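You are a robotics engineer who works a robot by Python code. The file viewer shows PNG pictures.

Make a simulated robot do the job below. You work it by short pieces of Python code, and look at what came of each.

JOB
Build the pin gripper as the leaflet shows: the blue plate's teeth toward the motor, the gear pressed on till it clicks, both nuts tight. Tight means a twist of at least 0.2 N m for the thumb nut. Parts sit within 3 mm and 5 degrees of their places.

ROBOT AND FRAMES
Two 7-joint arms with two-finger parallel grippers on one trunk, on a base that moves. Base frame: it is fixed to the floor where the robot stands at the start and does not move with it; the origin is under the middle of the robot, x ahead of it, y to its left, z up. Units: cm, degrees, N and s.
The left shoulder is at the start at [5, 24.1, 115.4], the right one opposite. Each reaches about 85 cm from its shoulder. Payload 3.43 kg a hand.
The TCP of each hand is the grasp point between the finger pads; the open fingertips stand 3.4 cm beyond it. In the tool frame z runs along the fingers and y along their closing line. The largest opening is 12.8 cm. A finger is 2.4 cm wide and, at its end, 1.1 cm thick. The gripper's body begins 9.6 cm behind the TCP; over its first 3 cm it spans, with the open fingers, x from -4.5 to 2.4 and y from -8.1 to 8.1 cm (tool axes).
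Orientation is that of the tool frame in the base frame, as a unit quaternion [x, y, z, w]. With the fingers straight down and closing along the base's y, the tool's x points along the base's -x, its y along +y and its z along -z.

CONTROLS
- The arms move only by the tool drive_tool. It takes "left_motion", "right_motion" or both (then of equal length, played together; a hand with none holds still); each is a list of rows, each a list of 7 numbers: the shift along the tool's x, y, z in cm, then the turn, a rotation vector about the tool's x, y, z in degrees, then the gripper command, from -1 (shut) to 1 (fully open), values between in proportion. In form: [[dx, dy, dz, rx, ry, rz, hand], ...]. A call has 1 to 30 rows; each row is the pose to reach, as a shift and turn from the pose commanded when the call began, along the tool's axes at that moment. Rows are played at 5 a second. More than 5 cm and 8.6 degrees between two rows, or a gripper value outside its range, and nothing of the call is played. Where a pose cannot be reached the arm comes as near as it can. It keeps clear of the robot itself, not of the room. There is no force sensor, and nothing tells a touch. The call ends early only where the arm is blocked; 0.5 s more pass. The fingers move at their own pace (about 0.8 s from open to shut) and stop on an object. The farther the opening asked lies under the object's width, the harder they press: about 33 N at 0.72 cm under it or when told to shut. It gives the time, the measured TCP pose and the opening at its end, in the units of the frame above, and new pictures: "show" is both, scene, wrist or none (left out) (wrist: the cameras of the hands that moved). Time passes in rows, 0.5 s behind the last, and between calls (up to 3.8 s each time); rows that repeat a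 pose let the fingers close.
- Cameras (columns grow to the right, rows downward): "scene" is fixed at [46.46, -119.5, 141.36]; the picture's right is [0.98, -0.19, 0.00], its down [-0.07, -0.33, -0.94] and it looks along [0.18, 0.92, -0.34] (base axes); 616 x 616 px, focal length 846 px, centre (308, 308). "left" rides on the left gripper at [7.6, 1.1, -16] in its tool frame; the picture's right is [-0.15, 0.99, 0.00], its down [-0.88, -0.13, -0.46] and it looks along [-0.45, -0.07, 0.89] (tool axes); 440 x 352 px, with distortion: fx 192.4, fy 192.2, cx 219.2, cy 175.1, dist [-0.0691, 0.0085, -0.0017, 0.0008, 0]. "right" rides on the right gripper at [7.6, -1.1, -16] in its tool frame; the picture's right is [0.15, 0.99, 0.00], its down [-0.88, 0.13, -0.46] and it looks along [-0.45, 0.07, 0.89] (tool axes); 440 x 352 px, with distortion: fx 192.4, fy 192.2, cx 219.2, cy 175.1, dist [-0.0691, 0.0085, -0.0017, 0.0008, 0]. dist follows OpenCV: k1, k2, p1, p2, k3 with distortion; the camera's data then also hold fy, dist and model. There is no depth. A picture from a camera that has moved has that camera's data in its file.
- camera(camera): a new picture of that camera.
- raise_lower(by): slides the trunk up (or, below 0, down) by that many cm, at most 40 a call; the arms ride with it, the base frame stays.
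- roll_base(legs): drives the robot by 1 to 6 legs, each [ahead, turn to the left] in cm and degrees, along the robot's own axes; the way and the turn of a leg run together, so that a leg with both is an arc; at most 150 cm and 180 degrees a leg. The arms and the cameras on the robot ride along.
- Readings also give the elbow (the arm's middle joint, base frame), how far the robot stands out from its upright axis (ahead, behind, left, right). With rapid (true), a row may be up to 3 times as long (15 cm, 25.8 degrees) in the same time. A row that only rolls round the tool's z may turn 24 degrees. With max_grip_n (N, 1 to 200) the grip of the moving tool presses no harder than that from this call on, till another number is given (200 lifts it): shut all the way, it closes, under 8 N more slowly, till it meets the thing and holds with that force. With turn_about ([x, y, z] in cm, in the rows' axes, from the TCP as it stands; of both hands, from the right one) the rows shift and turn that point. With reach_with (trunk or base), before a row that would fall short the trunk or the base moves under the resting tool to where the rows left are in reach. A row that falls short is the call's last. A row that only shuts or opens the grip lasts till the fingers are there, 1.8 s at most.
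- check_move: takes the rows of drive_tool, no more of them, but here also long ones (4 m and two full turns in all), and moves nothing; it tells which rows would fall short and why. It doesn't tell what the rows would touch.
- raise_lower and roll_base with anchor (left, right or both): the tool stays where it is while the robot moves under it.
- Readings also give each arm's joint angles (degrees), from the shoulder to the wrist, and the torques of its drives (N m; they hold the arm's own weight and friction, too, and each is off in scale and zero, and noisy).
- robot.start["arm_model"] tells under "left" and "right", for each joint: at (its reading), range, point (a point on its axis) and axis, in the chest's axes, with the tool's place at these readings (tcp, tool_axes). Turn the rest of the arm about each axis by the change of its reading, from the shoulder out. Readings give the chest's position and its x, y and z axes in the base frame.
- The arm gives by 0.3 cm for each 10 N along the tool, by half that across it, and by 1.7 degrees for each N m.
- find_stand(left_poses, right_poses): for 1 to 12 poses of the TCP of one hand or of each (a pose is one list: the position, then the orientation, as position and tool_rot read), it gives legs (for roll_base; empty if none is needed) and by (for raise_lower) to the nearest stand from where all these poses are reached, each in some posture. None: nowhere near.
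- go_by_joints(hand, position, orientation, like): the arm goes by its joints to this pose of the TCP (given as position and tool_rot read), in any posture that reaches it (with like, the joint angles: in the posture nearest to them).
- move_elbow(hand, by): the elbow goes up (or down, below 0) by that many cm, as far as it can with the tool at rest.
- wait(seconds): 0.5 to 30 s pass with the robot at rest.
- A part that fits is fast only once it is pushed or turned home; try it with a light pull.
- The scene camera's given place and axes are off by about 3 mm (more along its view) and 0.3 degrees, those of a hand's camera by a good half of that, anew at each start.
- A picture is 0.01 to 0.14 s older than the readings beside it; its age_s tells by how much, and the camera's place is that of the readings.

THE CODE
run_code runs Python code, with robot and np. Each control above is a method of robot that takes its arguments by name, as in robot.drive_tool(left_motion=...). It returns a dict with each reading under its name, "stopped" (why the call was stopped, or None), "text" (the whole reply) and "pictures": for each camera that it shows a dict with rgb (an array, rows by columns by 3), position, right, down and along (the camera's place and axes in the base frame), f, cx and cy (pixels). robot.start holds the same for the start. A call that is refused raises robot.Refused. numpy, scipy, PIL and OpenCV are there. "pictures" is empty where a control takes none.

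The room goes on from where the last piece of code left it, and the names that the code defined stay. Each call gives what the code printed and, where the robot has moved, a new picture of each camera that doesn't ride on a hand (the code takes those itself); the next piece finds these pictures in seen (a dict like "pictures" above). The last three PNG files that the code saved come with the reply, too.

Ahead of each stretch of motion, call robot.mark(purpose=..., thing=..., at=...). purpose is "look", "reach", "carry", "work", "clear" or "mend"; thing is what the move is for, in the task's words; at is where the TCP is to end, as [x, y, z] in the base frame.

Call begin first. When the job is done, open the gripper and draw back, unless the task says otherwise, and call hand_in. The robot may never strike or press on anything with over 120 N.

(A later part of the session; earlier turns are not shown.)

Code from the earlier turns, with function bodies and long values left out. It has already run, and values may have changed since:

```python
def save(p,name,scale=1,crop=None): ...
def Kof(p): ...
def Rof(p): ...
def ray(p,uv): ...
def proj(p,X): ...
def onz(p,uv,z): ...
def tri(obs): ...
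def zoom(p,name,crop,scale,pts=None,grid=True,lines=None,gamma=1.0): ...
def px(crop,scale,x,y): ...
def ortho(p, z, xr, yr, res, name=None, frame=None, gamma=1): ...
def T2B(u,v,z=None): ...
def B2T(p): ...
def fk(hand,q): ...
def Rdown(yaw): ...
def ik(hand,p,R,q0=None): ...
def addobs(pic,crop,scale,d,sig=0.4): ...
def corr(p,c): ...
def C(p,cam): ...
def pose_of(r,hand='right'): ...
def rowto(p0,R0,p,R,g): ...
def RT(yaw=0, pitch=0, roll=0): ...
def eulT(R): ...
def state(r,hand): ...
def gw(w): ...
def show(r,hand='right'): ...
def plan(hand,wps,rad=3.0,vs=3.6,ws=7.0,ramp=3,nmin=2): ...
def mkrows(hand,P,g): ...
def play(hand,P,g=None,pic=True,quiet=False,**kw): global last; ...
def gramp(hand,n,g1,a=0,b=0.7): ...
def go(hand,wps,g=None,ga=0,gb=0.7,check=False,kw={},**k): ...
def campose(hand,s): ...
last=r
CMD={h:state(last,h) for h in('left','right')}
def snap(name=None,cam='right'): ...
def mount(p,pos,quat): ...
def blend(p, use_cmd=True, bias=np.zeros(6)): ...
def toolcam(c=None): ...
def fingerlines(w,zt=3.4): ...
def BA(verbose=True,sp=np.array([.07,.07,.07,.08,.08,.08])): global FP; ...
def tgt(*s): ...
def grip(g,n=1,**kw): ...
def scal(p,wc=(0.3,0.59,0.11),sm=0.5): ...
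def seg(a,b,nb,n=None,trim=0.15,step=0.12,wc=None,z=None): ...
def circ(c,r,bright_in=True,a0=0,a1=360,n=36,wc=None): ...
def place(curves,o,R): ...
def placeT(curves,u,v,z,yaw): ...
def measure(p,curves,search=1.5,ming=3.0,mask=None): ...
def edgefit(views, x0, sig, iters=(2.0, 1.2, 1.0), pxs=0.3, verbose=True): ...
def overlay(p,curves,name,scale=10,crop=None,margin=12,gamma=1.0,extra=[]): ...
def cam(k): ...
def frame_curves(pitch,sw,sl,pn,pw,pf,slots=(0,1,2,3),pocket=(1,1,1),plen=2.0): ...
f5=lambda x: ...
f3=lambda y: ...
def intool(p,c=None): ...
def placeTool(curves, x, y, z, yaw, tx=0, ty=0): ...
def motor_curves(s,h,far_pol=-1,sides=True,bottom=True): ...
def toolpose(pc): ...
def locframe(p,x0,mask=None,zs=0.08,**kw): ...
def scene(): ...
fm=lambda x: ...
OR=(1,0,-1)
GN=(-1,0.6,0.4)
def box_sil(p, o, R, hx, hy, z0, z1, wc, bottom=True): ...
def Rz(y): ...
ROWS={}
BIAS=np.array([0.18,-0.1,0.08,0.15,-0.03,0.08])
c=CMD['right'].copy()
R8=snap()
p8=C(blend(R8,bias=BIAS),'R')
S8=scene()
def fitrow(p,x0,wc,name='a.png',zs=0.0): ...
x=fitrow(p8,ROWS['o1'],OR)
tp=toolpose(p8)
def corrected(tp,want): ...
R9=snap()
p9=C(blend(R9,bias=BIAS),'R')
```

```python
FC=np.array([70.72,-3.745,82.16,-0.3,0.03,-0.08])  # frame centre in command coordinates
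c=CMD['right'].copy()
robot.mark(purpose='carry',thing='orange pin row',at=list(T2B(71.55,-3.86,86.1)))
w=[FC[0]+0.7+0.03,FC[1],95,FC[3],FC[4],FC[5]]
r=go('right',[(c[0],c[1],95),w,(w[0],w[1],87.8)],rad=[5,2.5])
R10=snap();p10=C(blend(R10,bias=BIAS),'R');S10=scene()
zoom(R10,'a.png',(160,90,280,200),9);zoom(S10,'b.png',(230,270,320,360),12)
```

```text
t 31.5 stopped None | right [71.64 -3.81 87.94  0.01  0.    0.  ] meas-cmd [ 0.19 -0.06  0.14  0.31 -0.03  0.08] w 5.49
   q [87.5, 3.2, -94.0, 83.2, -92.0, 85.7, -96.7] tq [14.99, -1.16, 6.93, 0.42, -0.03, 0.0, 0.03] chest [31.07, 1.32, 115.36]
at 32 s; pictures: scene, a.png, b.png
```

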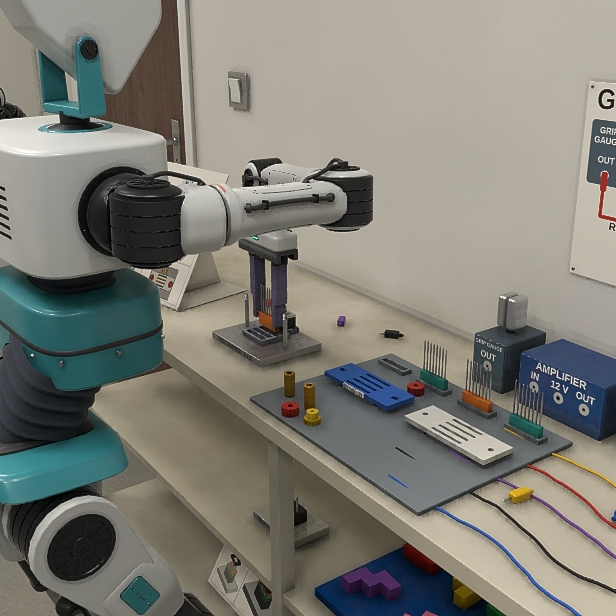

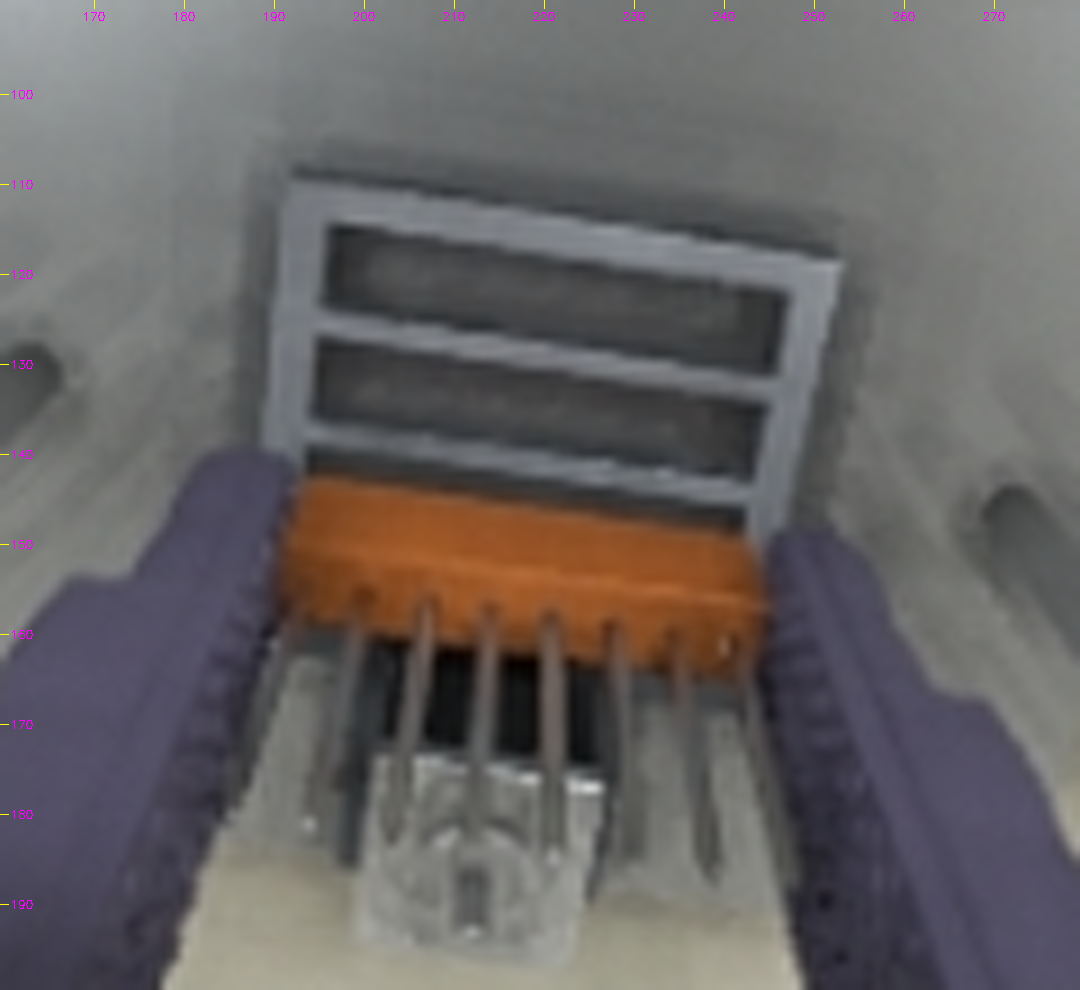

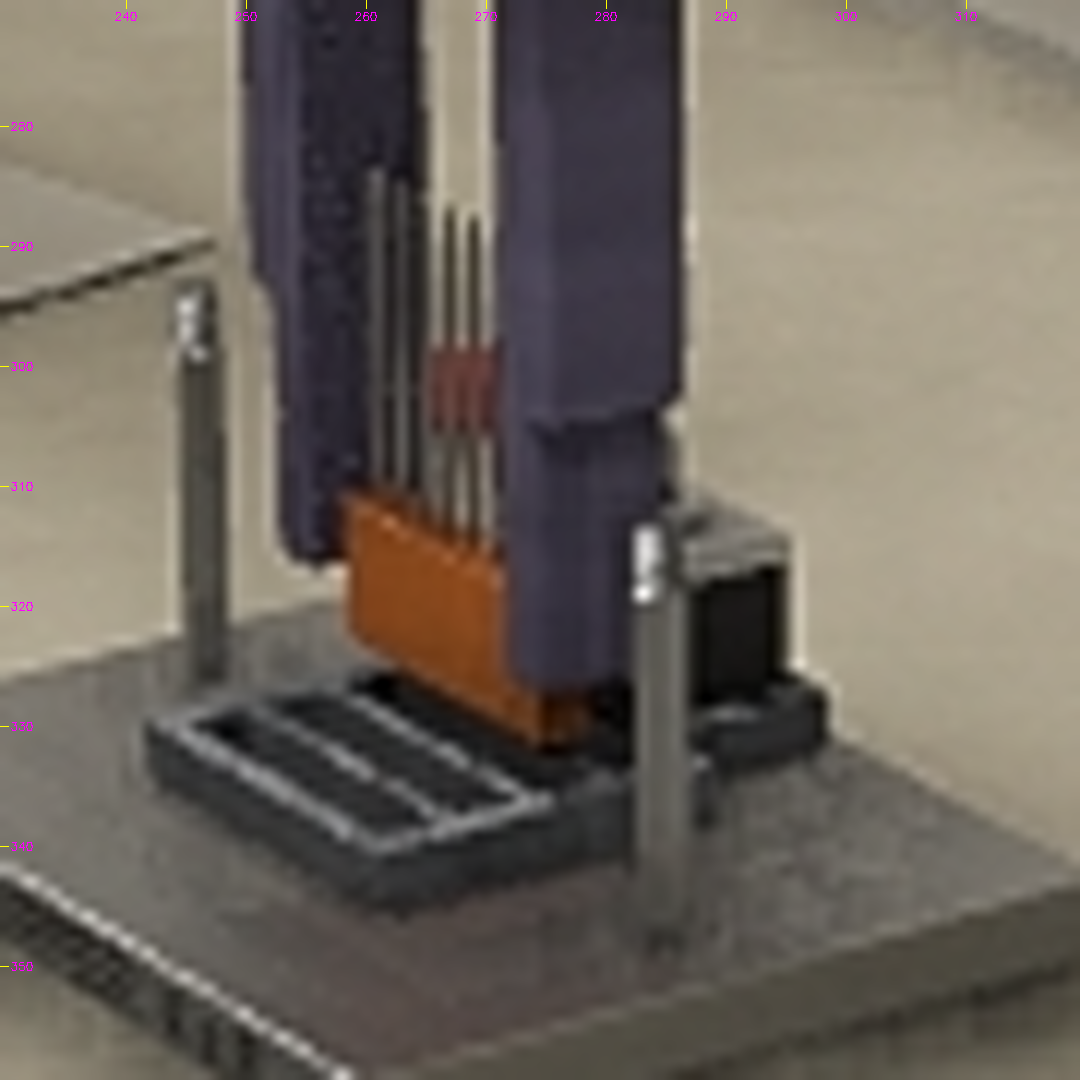

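```python
def row_curves(wc,lum=False):
    w=None if lum else wc
    return [seg((-0.5,-2.8,-2.4),(-0.5,2.8,-2.4),(1,0,0),n=30,trim=0.5,wc=w),seg((0.5,-2.8,0),(0.5,2.8,0),(-1,0,0),n=30,trim=0.5,wc=w)]
def rowinhand(p,wc,x0=0.0,zt=2.51,name='b.png'):
    t=intool(p)
    for w in (wc,(1,0,0) if wc==OR else (0,0.7,0.3)):
        f=lambda x:(t,placeTool(row_curves(w),x[0],0.01,x[1],x[2],0,x[3]))
        m=edgefit([(f,None)],[x0,zt,0,0],[1,0,2,3],iters=(2,1.2,1),verbose=False)
        bot=f(m)[1][0]['P'].mean(0); print('chan',w,'x,zt,yaw,tilt',m,'bottom centre x',bot[0]-0.5)
        f0=lambda x:(t,placeTool(row_curves(w),x[0],0.01,x[1],x[2],0,0))
        m0=edgefit([(f0,None)],[x0,zt,0],[1,0,2],iters=(2,1.2,1),verbose=False); print('   no tilt',m0)
    overlay(*f(m),name,margin=15); return m0
def locframe2(p,x0,slots,extra_near=None,zs=0.08):
    def f(x):
        cs=frame_curves(1.4,1.1,5.72,3.0,1.447,5.9,slots=slots,pocket=(0,0,0))
        if extra_near is not None:
            a=(extra_near-1.5)*1.4-0.55; cs.append(seg((a,-2.86,0),(a,2.86,0),(-1,0,0),trim=0.3,n=26))
        return p,placeT(cs,*x)
    x=edgefit([(f,None)],x0,[1,1,zs,2],iters=(1.3,1,1)); return x,f(x)[1]
fx,cs=locframe2(p10,[70.87,-3.86,82.28,0],(0,1),2)
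m=rowinhand(R10,OR)
tp=toolpose(p10);print('tool',tp)
print('err',fx[0]+0.7+m[0]-tp[0],fx[1]-0.01-tp[1],'gap',tp[2]-4.91-fx[2],'yaw',fx[3]-m[2]-tp[3])
overlay(p10,cs,'a.png',margin=15)
```

```text
edges used 150 of 150 rms px 0.15 
 x [70.893 -3.835 82.242 -0.22 ] 
 sd [0.02  0.017 0.075 0.246]
chan (1, 0, -1) x,zt,yaw,tilt [ 0.062  2.51   0.052 -1.834] bottom centre x -0.015158234353601585
   no tilt [ 0.021  2.51  -0.003]
chan (1, 0, 0) x,zt,yaw,tilt [ 0.047  2.51   0.167 -1.501] bottom centre x -0.01567629351649913
   no tilt [ 0.007  2.51  -0.105]
tool [71.698 -3.81  87.902 -0.023  0.034 -0.026]
err -0.09837565320258079 -0.03463123744655272 gap 0.749550506662743 yaw -0.09223637141024663
at 32 s; pictures: b.png, a.png
```

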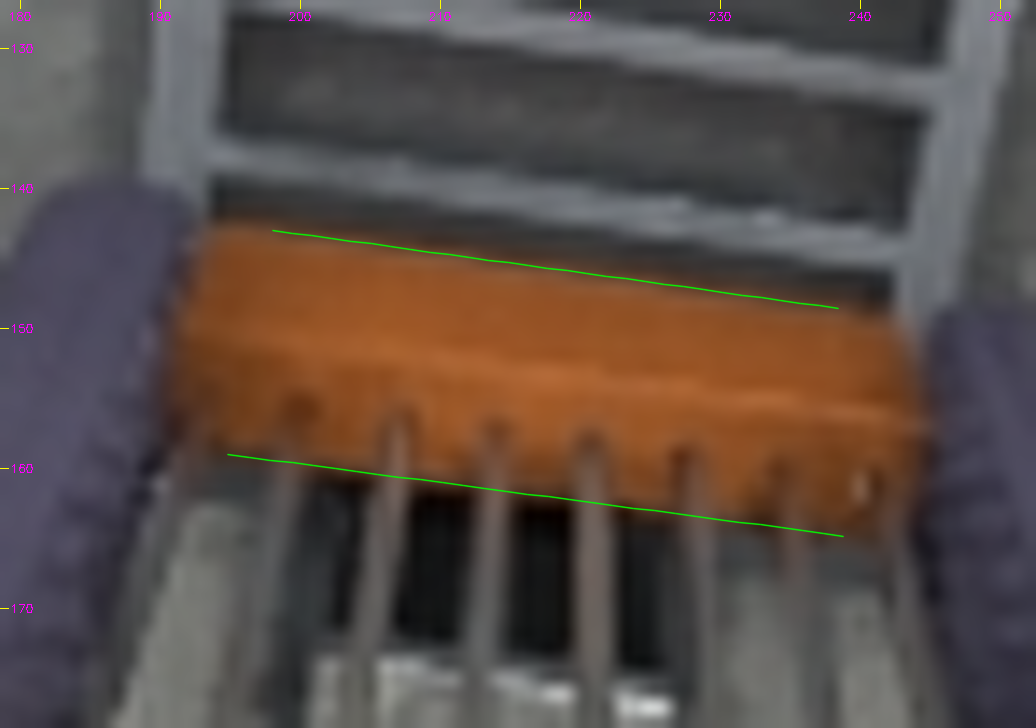

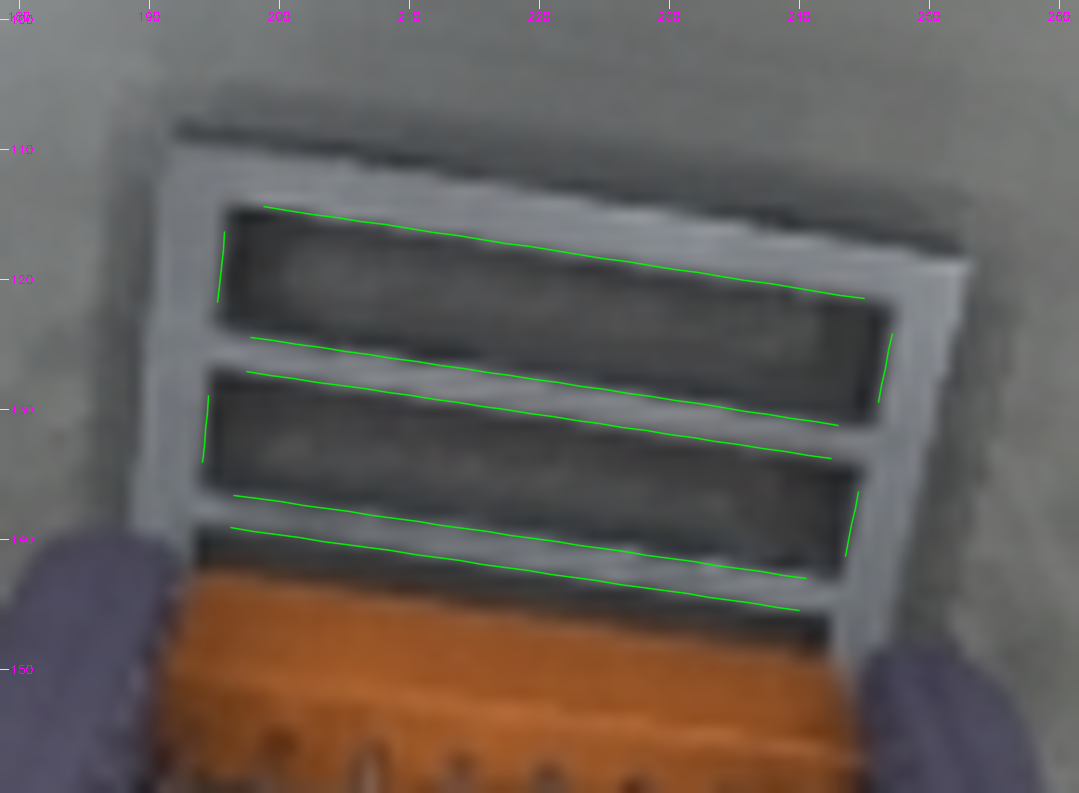

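```python
def zmeas(): return last['right_position'][2]
def insert(du,dv,dyaw,gap,depth,over=0.15,first=0.3,vs=0.5):
    c=CMD['right'].copy(); z0=zmeas()
    a=c.copy(); a[0]+=du;a[1]+=dv;a[3]+=dyaw; a[2]-=max(gap-0.3,0.1)
    b=a.copy(); b[2]=c[2]-gap-first
    go('right',[a,b],vs=0.3,ramp=1,rad=0.05)
    lag=(gap+first)-(z0-zmeas()); print('lag at entry %.2f'%lag)
    if lag>0.17: return False
    b=b.copy(); b[2]=c[2]-gap-depth-over
    go('right',[b],vs=vs,ramp=1)
    print('went down %.2f of %.2f; below rim %.2f'%(z0-zmeas(),gap+depth+over,z0-zmeas()-gap))
    return True
ok=insert(-0.11,-0.035,-0.1,0.75,1.0)
R11=snap();p11=C(blend(R11,bias=BIAS),'R');S11=scene()
fx,cs=locframe2(p11,[70.87,-3.86,82.28,0],(0,1),None);tp=toolpose(p11);print(tp,'below rim',fx[2]-(tp[2]-4.91))
m=rowinhand(R11,OR)
zoom(R11,'a.png',(160,90,280,200),9);zoom(S11,'b.png',(230,270,320,360),12)
```

```text
t 32.7 stopped None | right [71.47 -3.91 86.95 -0.35 -0.22 -0.05] meas-cmd [ 0.13 -0.13  0.2   0.05 -0.25  0.03] w 5.49
   q [86.8, 3.4, -95.4, 83.5, -92.7, 84.1, -96.0] tq [13.12, -0.28, 6.37, 0.67, 0.35, 0.08, 0.02] chest [30.99, 1.3, 115.66]
lag at entry 0.06
t 33.5 stopped None | right [71.43 -3.94 86.19 -0.35 -0.09 -0.14] meas-cmd [ 0.09 -0.16  0.29  0.05 -0.12 -0.06] w 5.49
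   q [86.2, 3.1, -95.9, 82.9, -93.2, 83.6, -96.2] tq [11.95, -0.89, 4.58, -0.2, 0.02, -0.09, -0.04] chest [30.95, 1.28, 115.67]
went down 1.75 of 1.90; below rim 1.00
edges used 124 of 124 rms px 0.14 
 x [70.793 -3.856 82.255  0.144] 
 sd [0.019 0.017 0.067 0.255]
[71.513 -3.914 86.126 -0.35  -0.076 -0.061] below rim 1.0385056715077639
chan (1, 0, -1) x,zt,yaw,tilt [0.055 2.51  0.062 0.002] bottom centre x 0.05550614111683261
   no tilt [0.055 2.51  0.062]
chan (1, 0, 0) x,zt,yaw,tilt [ 0.062  2.51  -0.206 -0.876] bottom centre x 0.02570348570596581
   no tilt [ 0.043  2.51  -0.261]
at 34 s; pictures: scene, a.png, b.png
```

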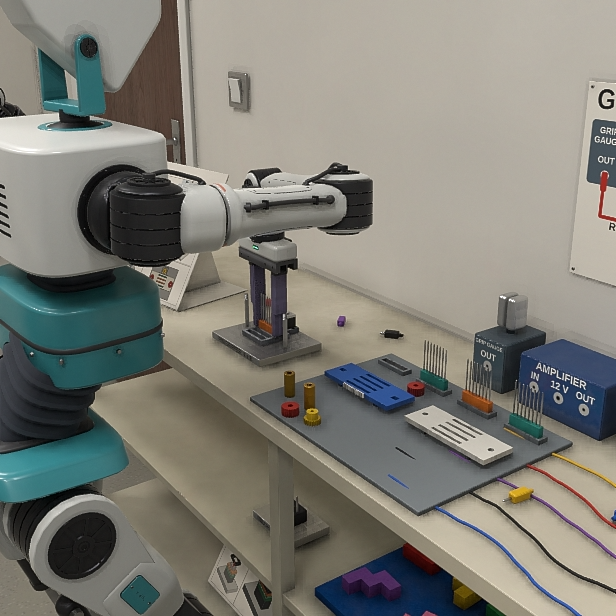

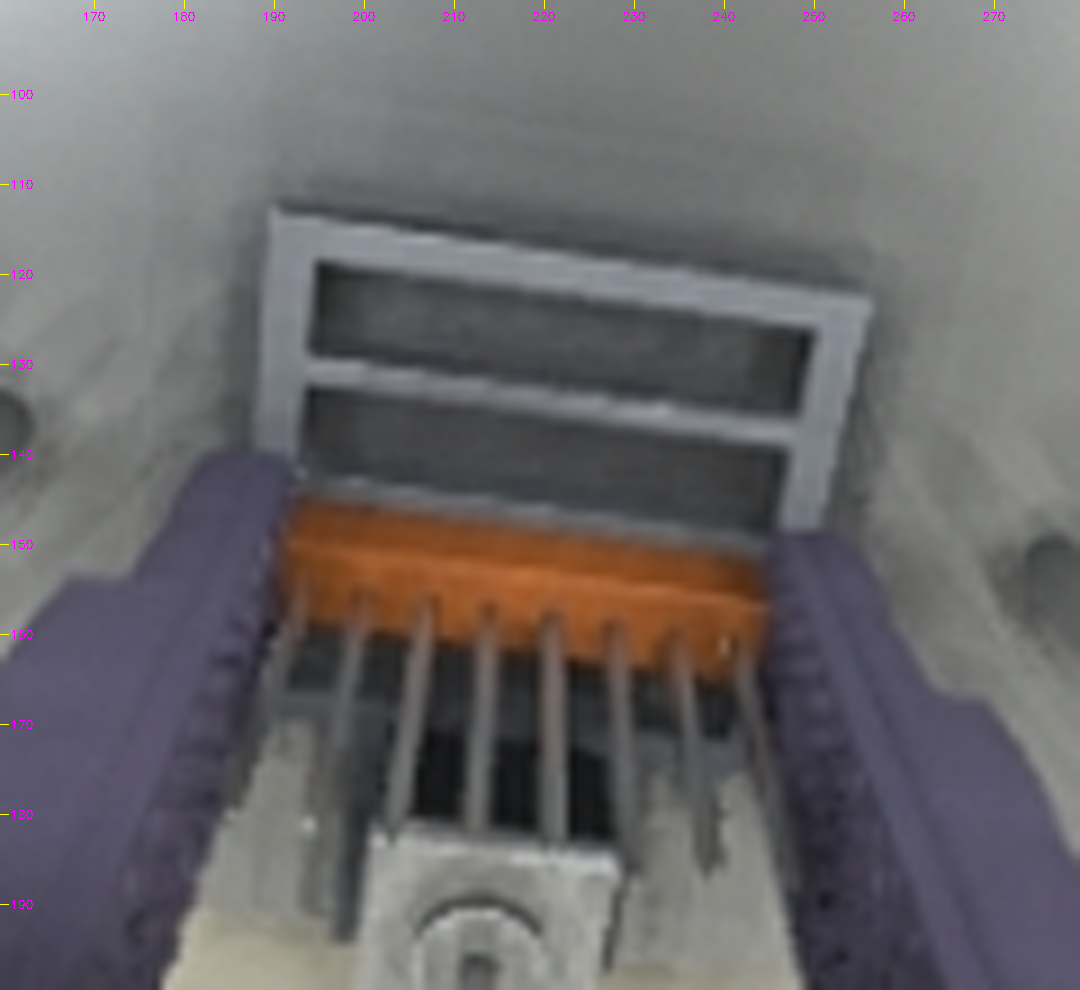

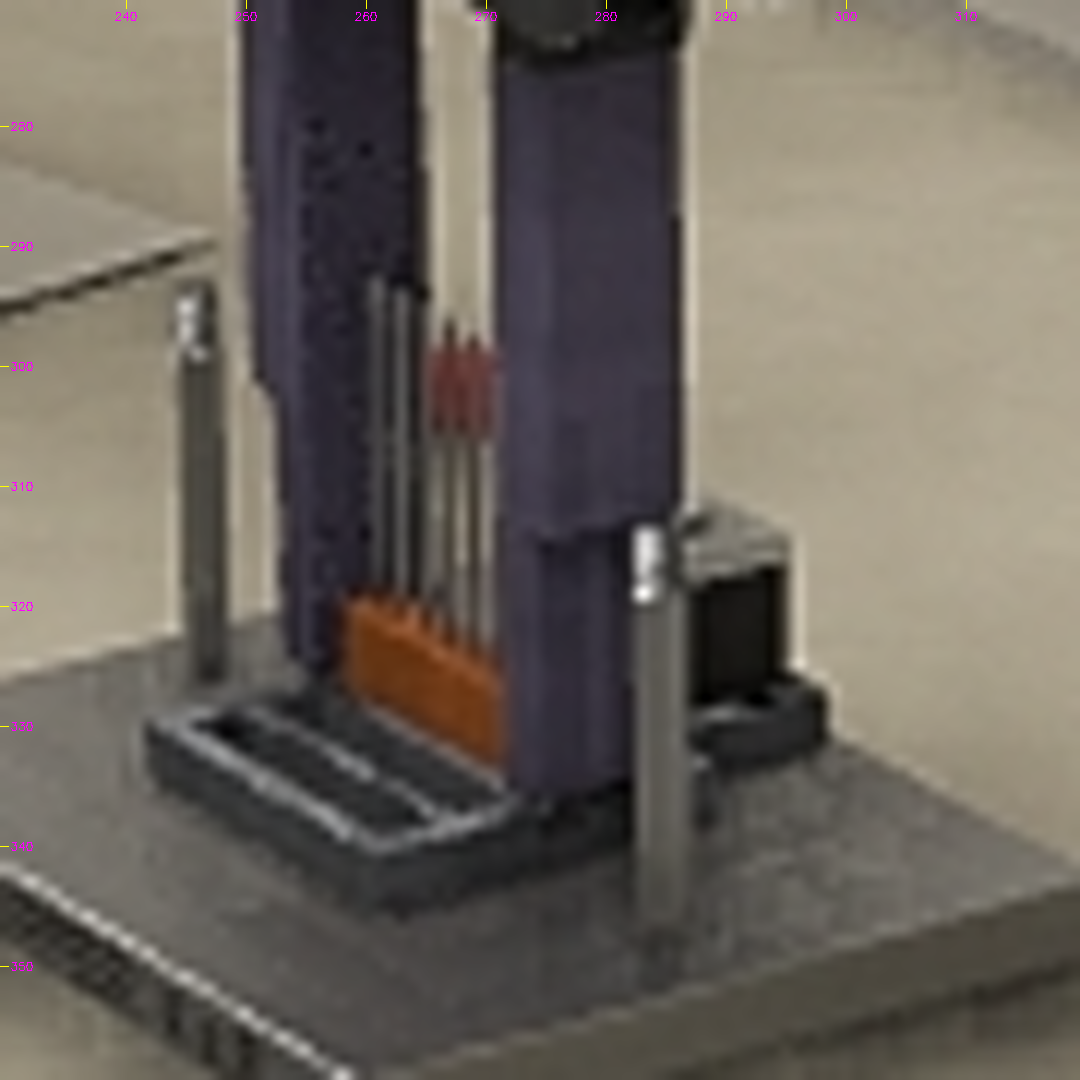

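```python
def goto_row(nm,thing,prev,off,wc):
    global pr,tp,xr
    c=CMD['right'].copy(); u,v=ROWS[nm][0]+0.04,ROWS[nm][1]-0.02
    robot.mark(purpose='clear',thing=prev,at=list(T2B(c[0],c[1],94.5)))
    grip(gw(6.6),quiet=True)
    robot.mark(purpose='reach',thing=thing,at=list(T2B(u+off,v,85.35)))
    go('right',[(c[0],c[1],95),tgt(u+off,v,95,0.2,0,0),tgt(u+off,v,87.6,0.2,0,0)],g=gw(7.0),ga=0.3,gb=0.55,rad=[2.0,2.2])
    R=snap();pr=C(blend(R,bias=BIAS),'R')
    xr=fitrow(pr,[u,v,0.2],wc); tp=toolpose(pr); print(tp); return R
R12=goto_row('o2','second orange pin row','orange pin row',-0.5,OR)
zoom(scene(),'b.png',(230,270,320,360),12)
```

```text
t 38.5 stopped None | right [ 81.76 -46.84  87.76   0.13  -0.09  -0.14] meas-cmd [ 0.24 -0.21  0.24  0.08 -0.12 -0.06] w 6.97
   q [85.6, 57.9, -91.0, 83.6, -92.0, 85.2, -151.1] tq [12.28, 0.38, 6.68, -0.07, -0.06, -0.09, -0.03] chest [30.94, 1.24, 115.43]
edges used 74 of 74 rms px 0.14 
 x [ 82.393 -46.775   0.363  82.83   81.141   2.8  ] 
 sd [0.017 0.017 0.441 0.    0.071 0.017]
[ 81.793 -46.775  87.697   0.112  -0.022  -0.122]
at 38 s; pictures: scene, a.png, b.png
```

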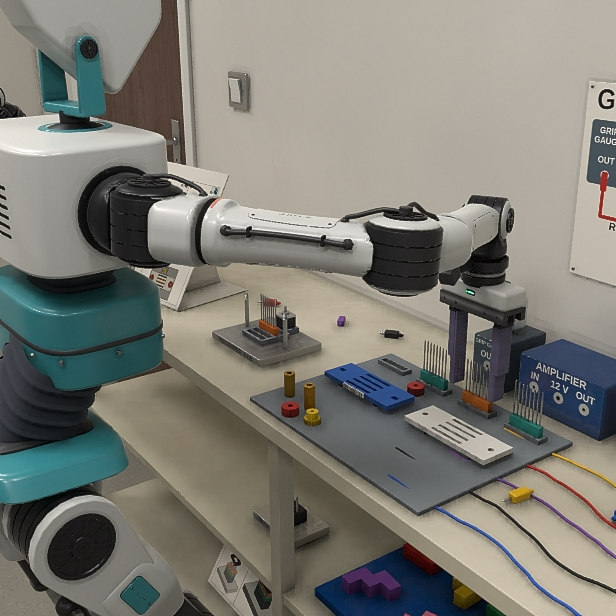

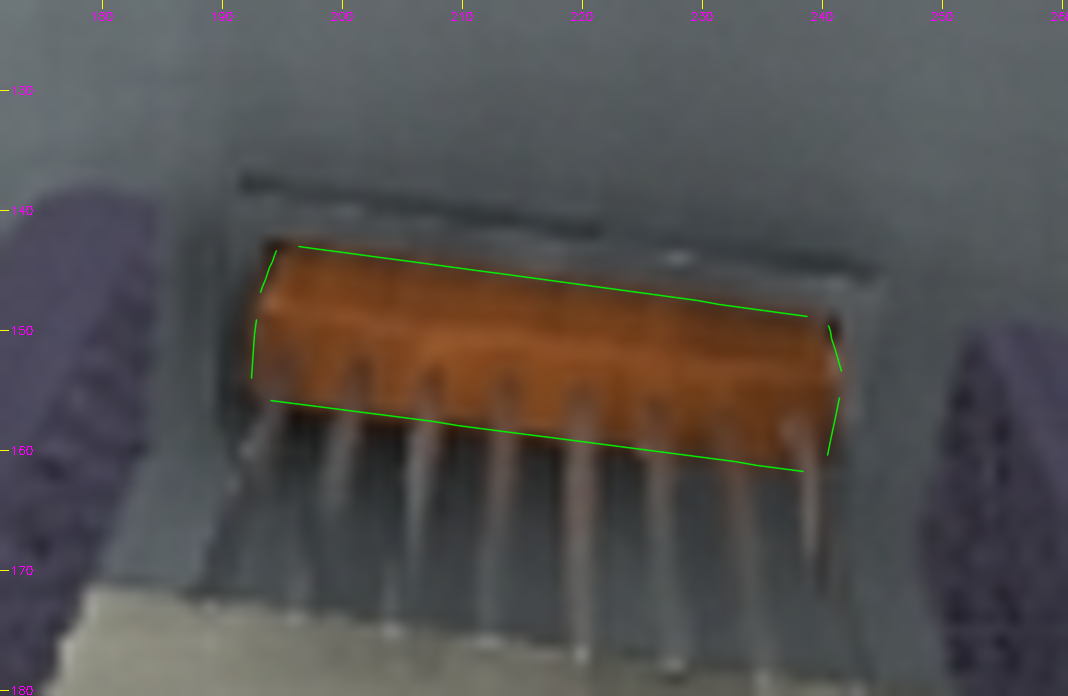

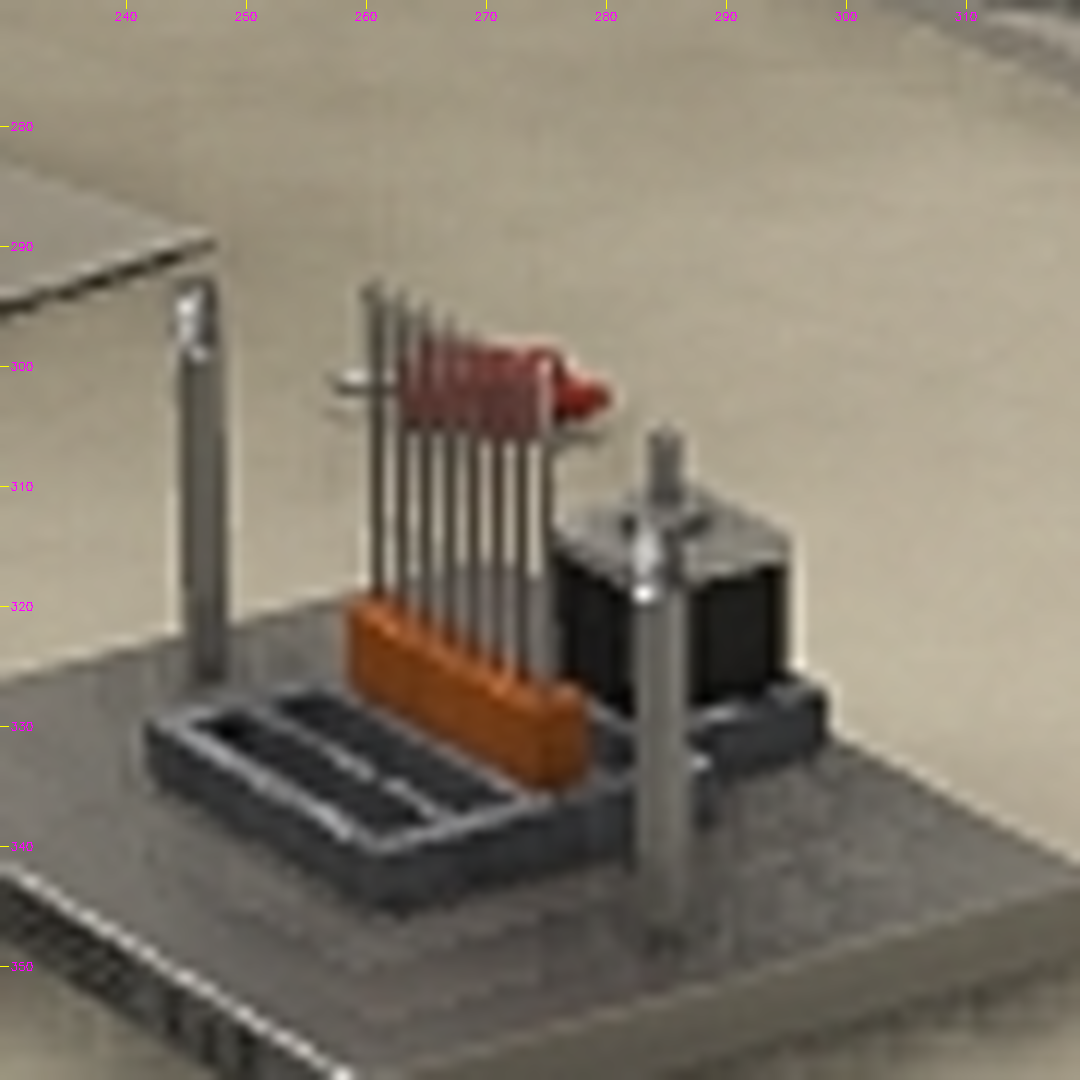

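```python
def pick_row(thing,off):
    robot.mark(purpose='reach',thing=thing,at=list(T2B(xr[0]+off,xr[1],85.35)))
    go('right',[corrected(tp,[xr[0]+off,xr[1],85.33,xr[2],0,0])],g=gw(6.4),vs=1.2,ramp=1.5,kw=dict(quiet=True))
    grip(-1)
    R=snap();p=C(blend(R,bias=BIAS),'R');t=toolpose(p);print('at grasp',t)
    return t[2]-82.83
def carry_row(thing,slot,off,zt):
    c=CMD['right'].copy()
    robot.mark(purpose='carry',thing=thing,at=list(T2B(70.85+(slot-1.5)*1.4+off,-3.86,86.1)))
    w=[FC[0]+(slot-1.5)*1.4+off,FC[1],95.7,FC[3],FC[4],FC[5]]
    go('right',[(c[0],c[1],95.7),w,(w[0],w[1],FC[2]+0.75+2.4+zt)],rad=[3,1.8])
    R=snap();return R,C(blend(R,bias=BIAS),'R')
FC[:2]=[70.67,-3.76]
zt=pick_row('second orange pin row',-0.55)
assert 5.3<last['right_gripper_width']<5.7
R13,p13=carry_row('second orange pin row',1,-0.53,zt)
fx,cs=locframe2(p13,[70.85,-3.86,82.25,0],(0,),1)
m=rowinhand(R13,OR,-0.53,zt)
tp=toolpose(p13);print('tool',tp)
print('err',fx[0]-0.7+m[0]-tp[0],fx[1]-0.01-tp[1],'gap',tp[2]-2.4-zt-fx[2],'yaw',fx[3]-m[2]-tp[3])
overlay(p13,cs,'a.png',crop=(160,100,280,200),scale=9); zoom(scene(),'c.png',(230,270,320,360),12)
```

```text
t 40.5 stopped None | right [ 81.76 -46.7   85.42   0.6    0.05  -0.22] meas-cmd [ 0.2  -0.08  0.27  0.3  -0.   -0.27] w 5.51
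   q [83.1, 57.4, -91.6, 82.8, -93.0, 82.3, -151.6] tq [12.87, 1.15, 6.42, -0.1, -0.04, -0.06, -0.04] chest [30.94, 1.24, 115.43]
at grasp [ 81.766 -46.707  85.316   0.528   0.03   -0.109]
t 44.9 stopped None | right [69.49 -3.88 87.95 -0.1   0.    0.  ] meas-cmd [ 0.05 -0.12  0.15  0.2  -0.03  0.08] w 5.51
   q [88.8, 3.8, -95.4, 87.8, -91.0, 84.5, -92.6] tq [14.06, 0.34, 6.49, -0.06, -0.1, -0.05, 0.02] chest [30.96, 1.3, 115.32]
edges used 88 of 88 rms px 0.16 
 x [70.854 -3.872 82.273 -0.063] 
 sd [0.028 0.027 0.084 0.343]
chan (1, 0, -1) x,zt,yaw,tilt [-0.524  2.486 -0.18  -1.987] bottom centre x -0.6073459538596742
   no tilt [-0.571  2.486 -0.203]
chan (1, 0, 0) x,zt,yaw,tilt [-0.522  2.486  0.099 -2.061] bottom centre x -0.6082737990999011
   no tilt [-0.584  2.486 -0.227]
tool [69.618 -3.856 87.928 -0.117  0.009  0.037]
err -0.04728963998833535 -0.02632849539907145 gap 0.7694534647233411 yaw 0.2809349305948379
at 45 s; pictures: scene, b.png, a.png, c.png
```

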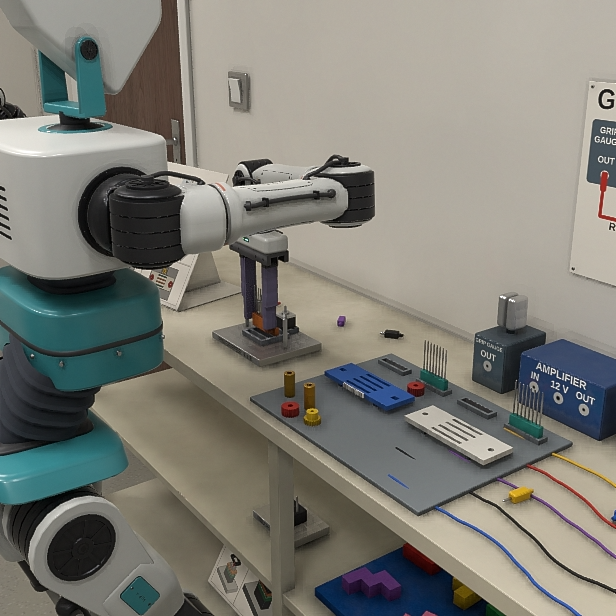

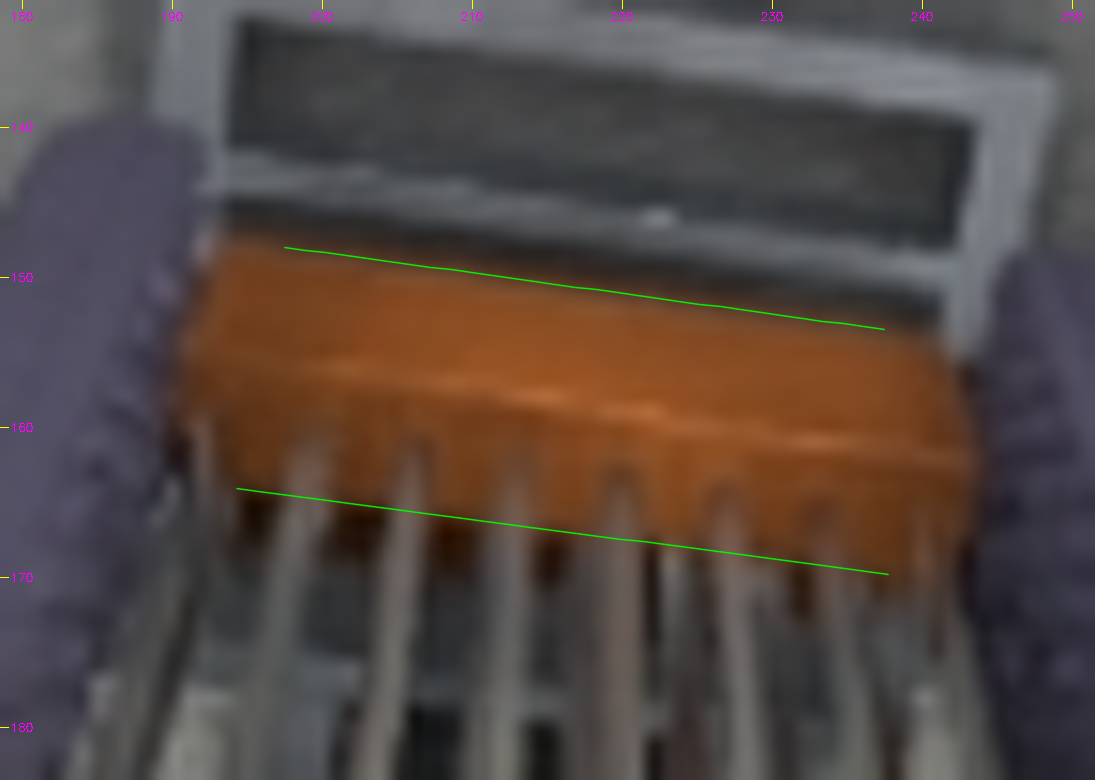

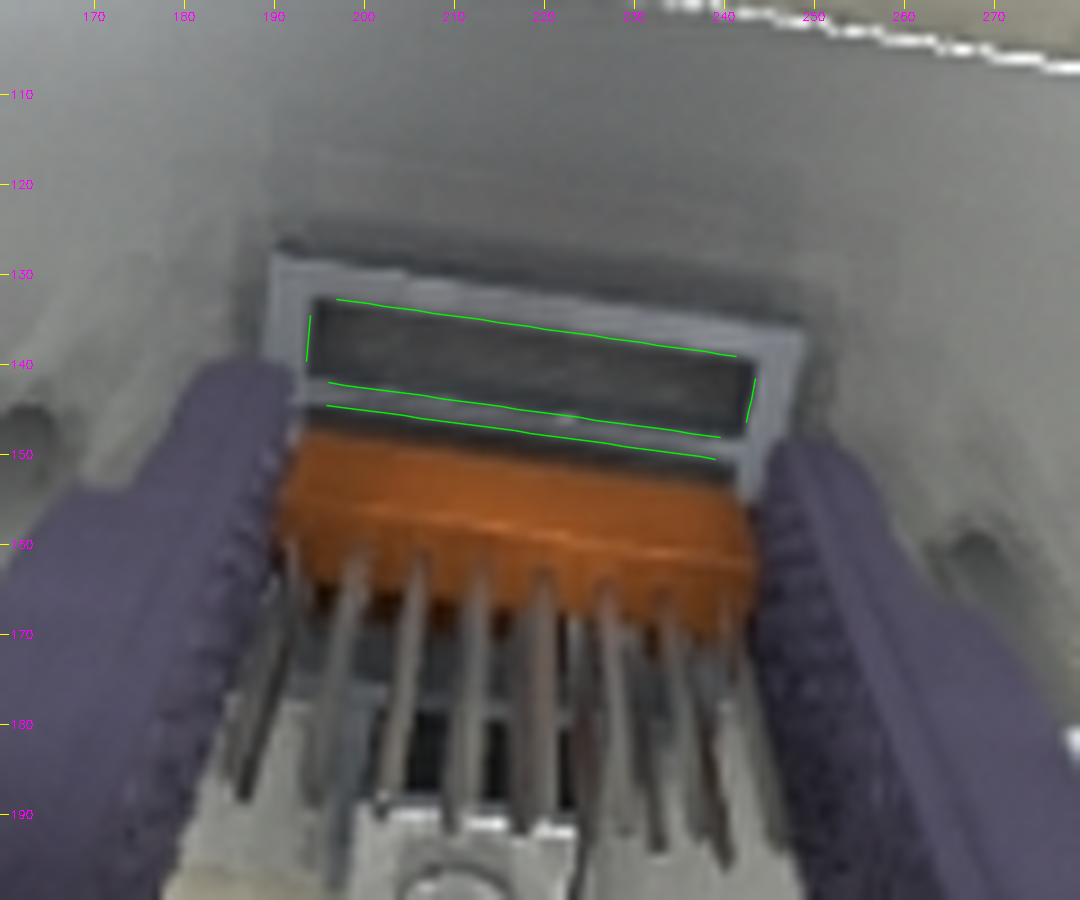

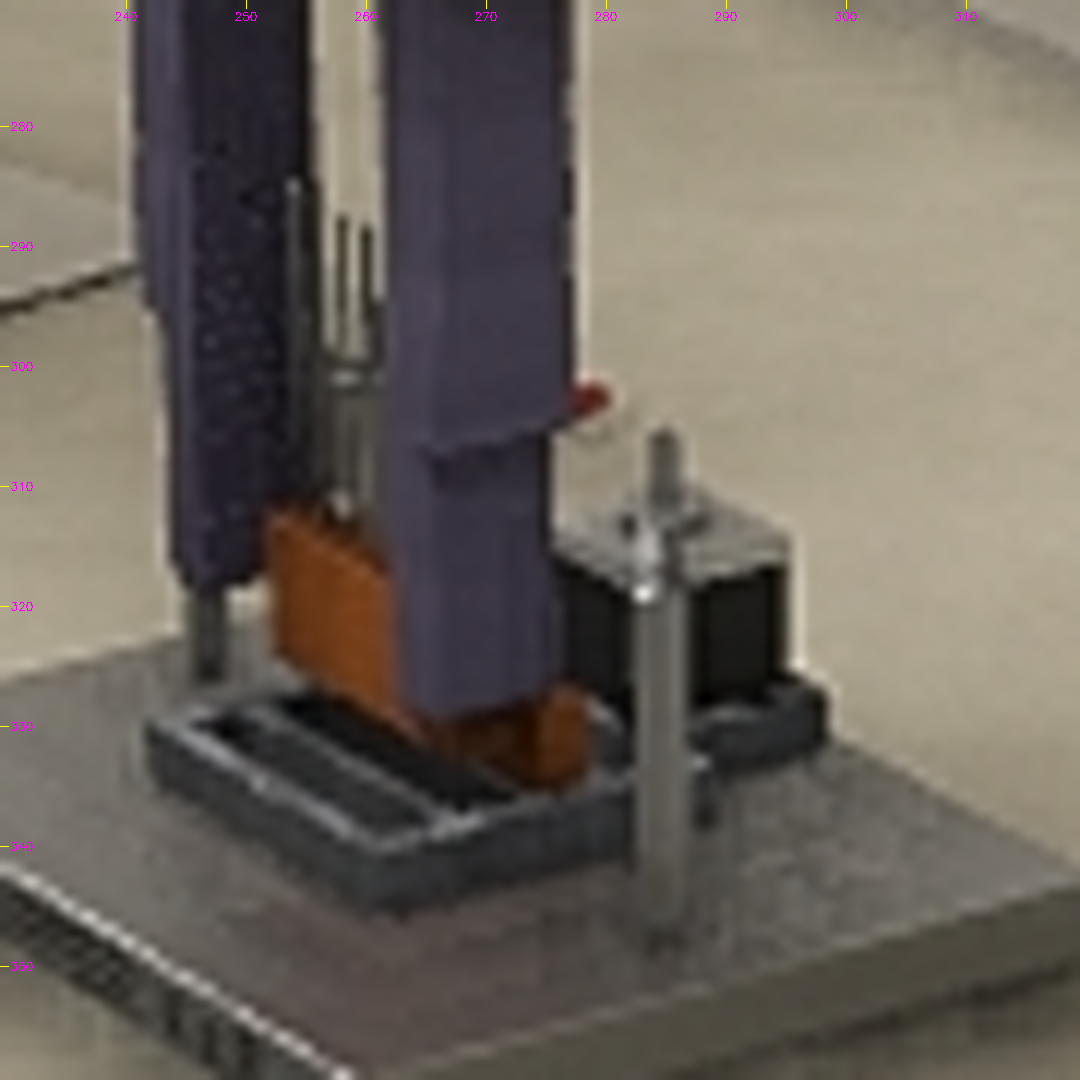

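```python
ok=insert(-0.035,-0.02,0.2,0.77,1.0)
R14=snap();p14=C(blend(R14,bias=BIAS),'R');S14=scene()
fx,cs=locframe2(p14,[70.85,-3.86,82.25,0],(0,),None);tp=toolpose(p14);print(tp,'below rim',fx[2]-(tp[2]-2.4-zt))
zoom(R14,'a.png',(160,100,280,210),9);zoom(S14,'b.png',(230,270,320,360),12)
```

```text
t 46.0 stopped None | right [69.64 -3.91 86.85 -0.1   0.    0.  ] meas-cmd [ 0.23 -0.13  0.12  0.   -0.03  0.08] w 5.51
   q [87.8, 3.8, -96.2, 87.7, -92.0, 83.5, -92.6] tq [14.7, 0.05, 6.41, 0.26, 0.09, 0.11, 0.07] chest [30.96, 1.3, 115.32]
lag at entry -0.03
t 46.8 stopped None | right [69.57 -3.75 86.21 -0.1   0.02 -0.11] meas-cmd [ 0.16  0.03  0.33  0.   -0.01 -0.03] w 5.51
   q [87.2, 3.6, -96.8, 87.4, -92.5, 83.0, -92.7] tq [12.09, -0.8, 5.12, -0.2, -0.1, -0.07, 0.05] chest [30.94, 1.29, 115.33]
went down 1.74 of 1.92; below rim 0.97
edges used 59 of 62 rms px 0.17 
 x [70.881 -3.754 82.22   0.042] 
 sd [0.033 0.034 0.096 0.425]
[69.623 -3.822 86.093 -0.07   0.03  -0.092] below rim 1.0121910356419903
at 47 s; pictures: scene, a.png, b.png
```

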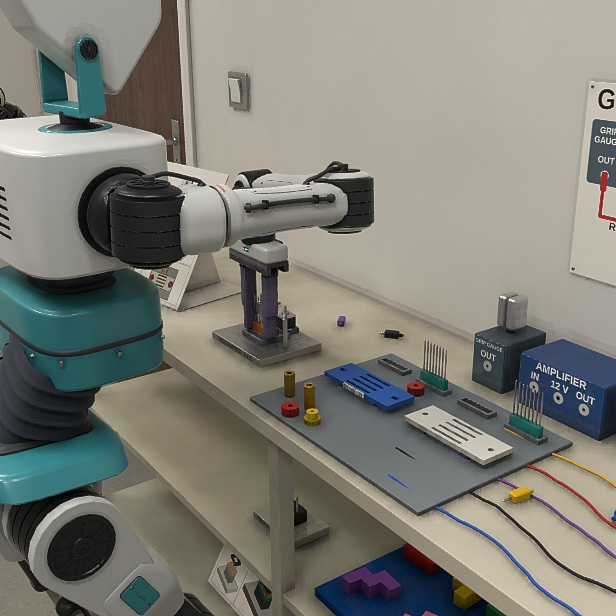

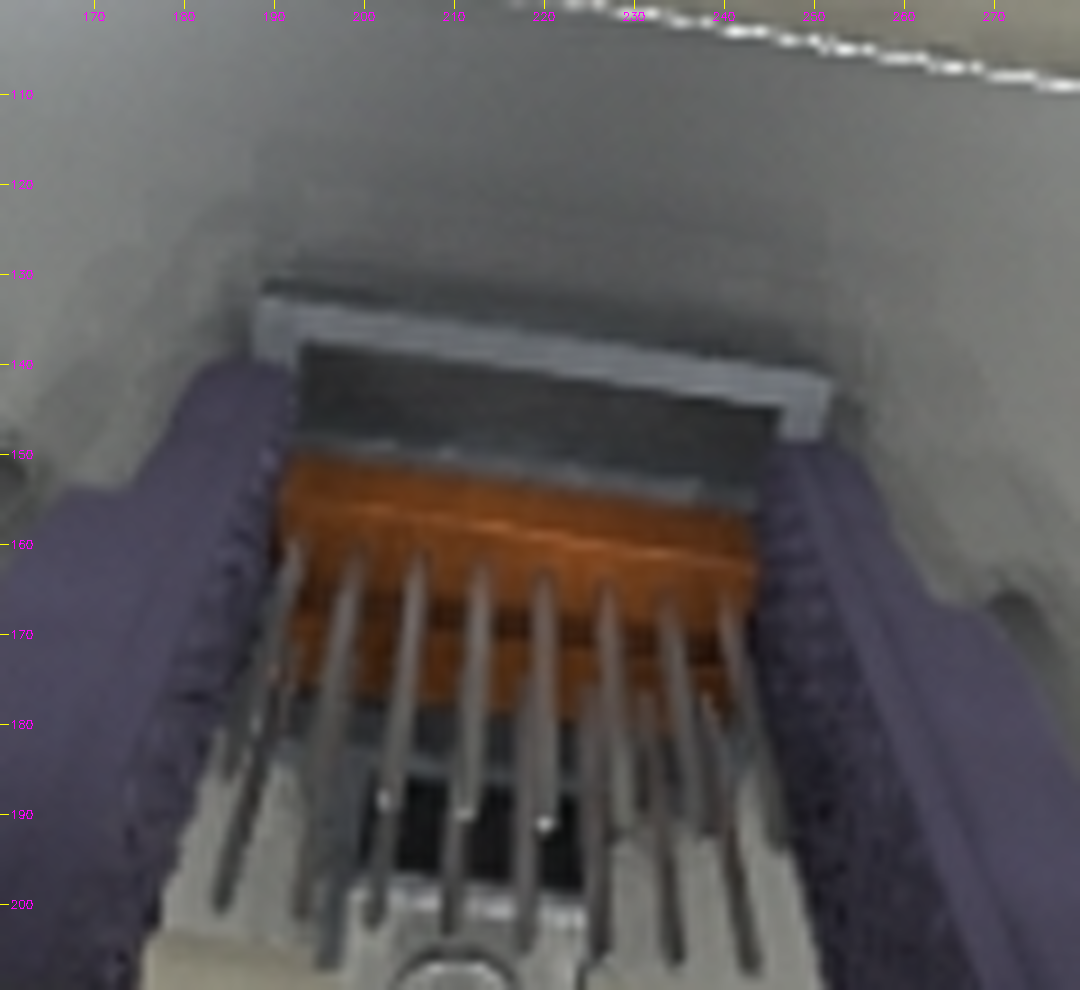

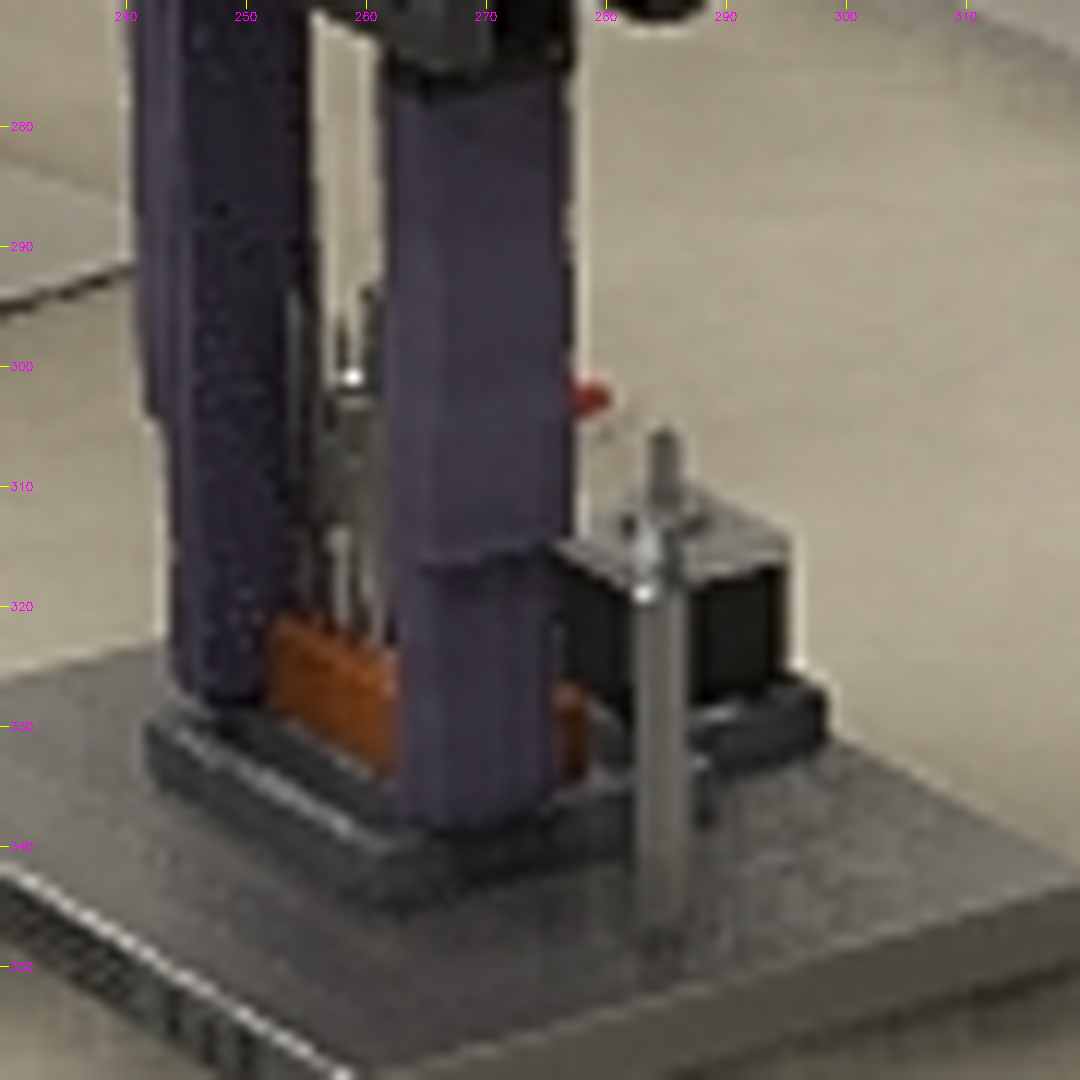

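```python
ROWS['g1'][0]=82.25
R15=goto_row('g1','green pin row','second orange pin row',0.55,GN)
zoom(scene(),'b.png',(230,270,320,360),12)
```

```text
t 51.4 stopped None | right [ 82.95 -37.16  87.74  -0.1   -0.11  -0.02] meas-cmd [ 0.29 -0.15  0.22 -0.15 -0.14  0.06] w 6.99
   q [87.1, 46.8, -92.8, 84.4, -91.6, 84.8, -139.0] tq [13.41, -0.12, 6.16, -0.02, -0.09, -0.08, 0.04] chest [30.96, 1.29, 115.31]
edges used 65 of 74 rms px 0.16 
 x [ 82.28  -37.096   0.487  82.83   81.106   2.765] 
 sd [0.025 0.024 0.607 0.    0.123 0.025]
[ 82.941 -37.139  87.662  -0.026  -0.039  -0.014]
at 51 s; pictures: scene, a.png, b.png
```

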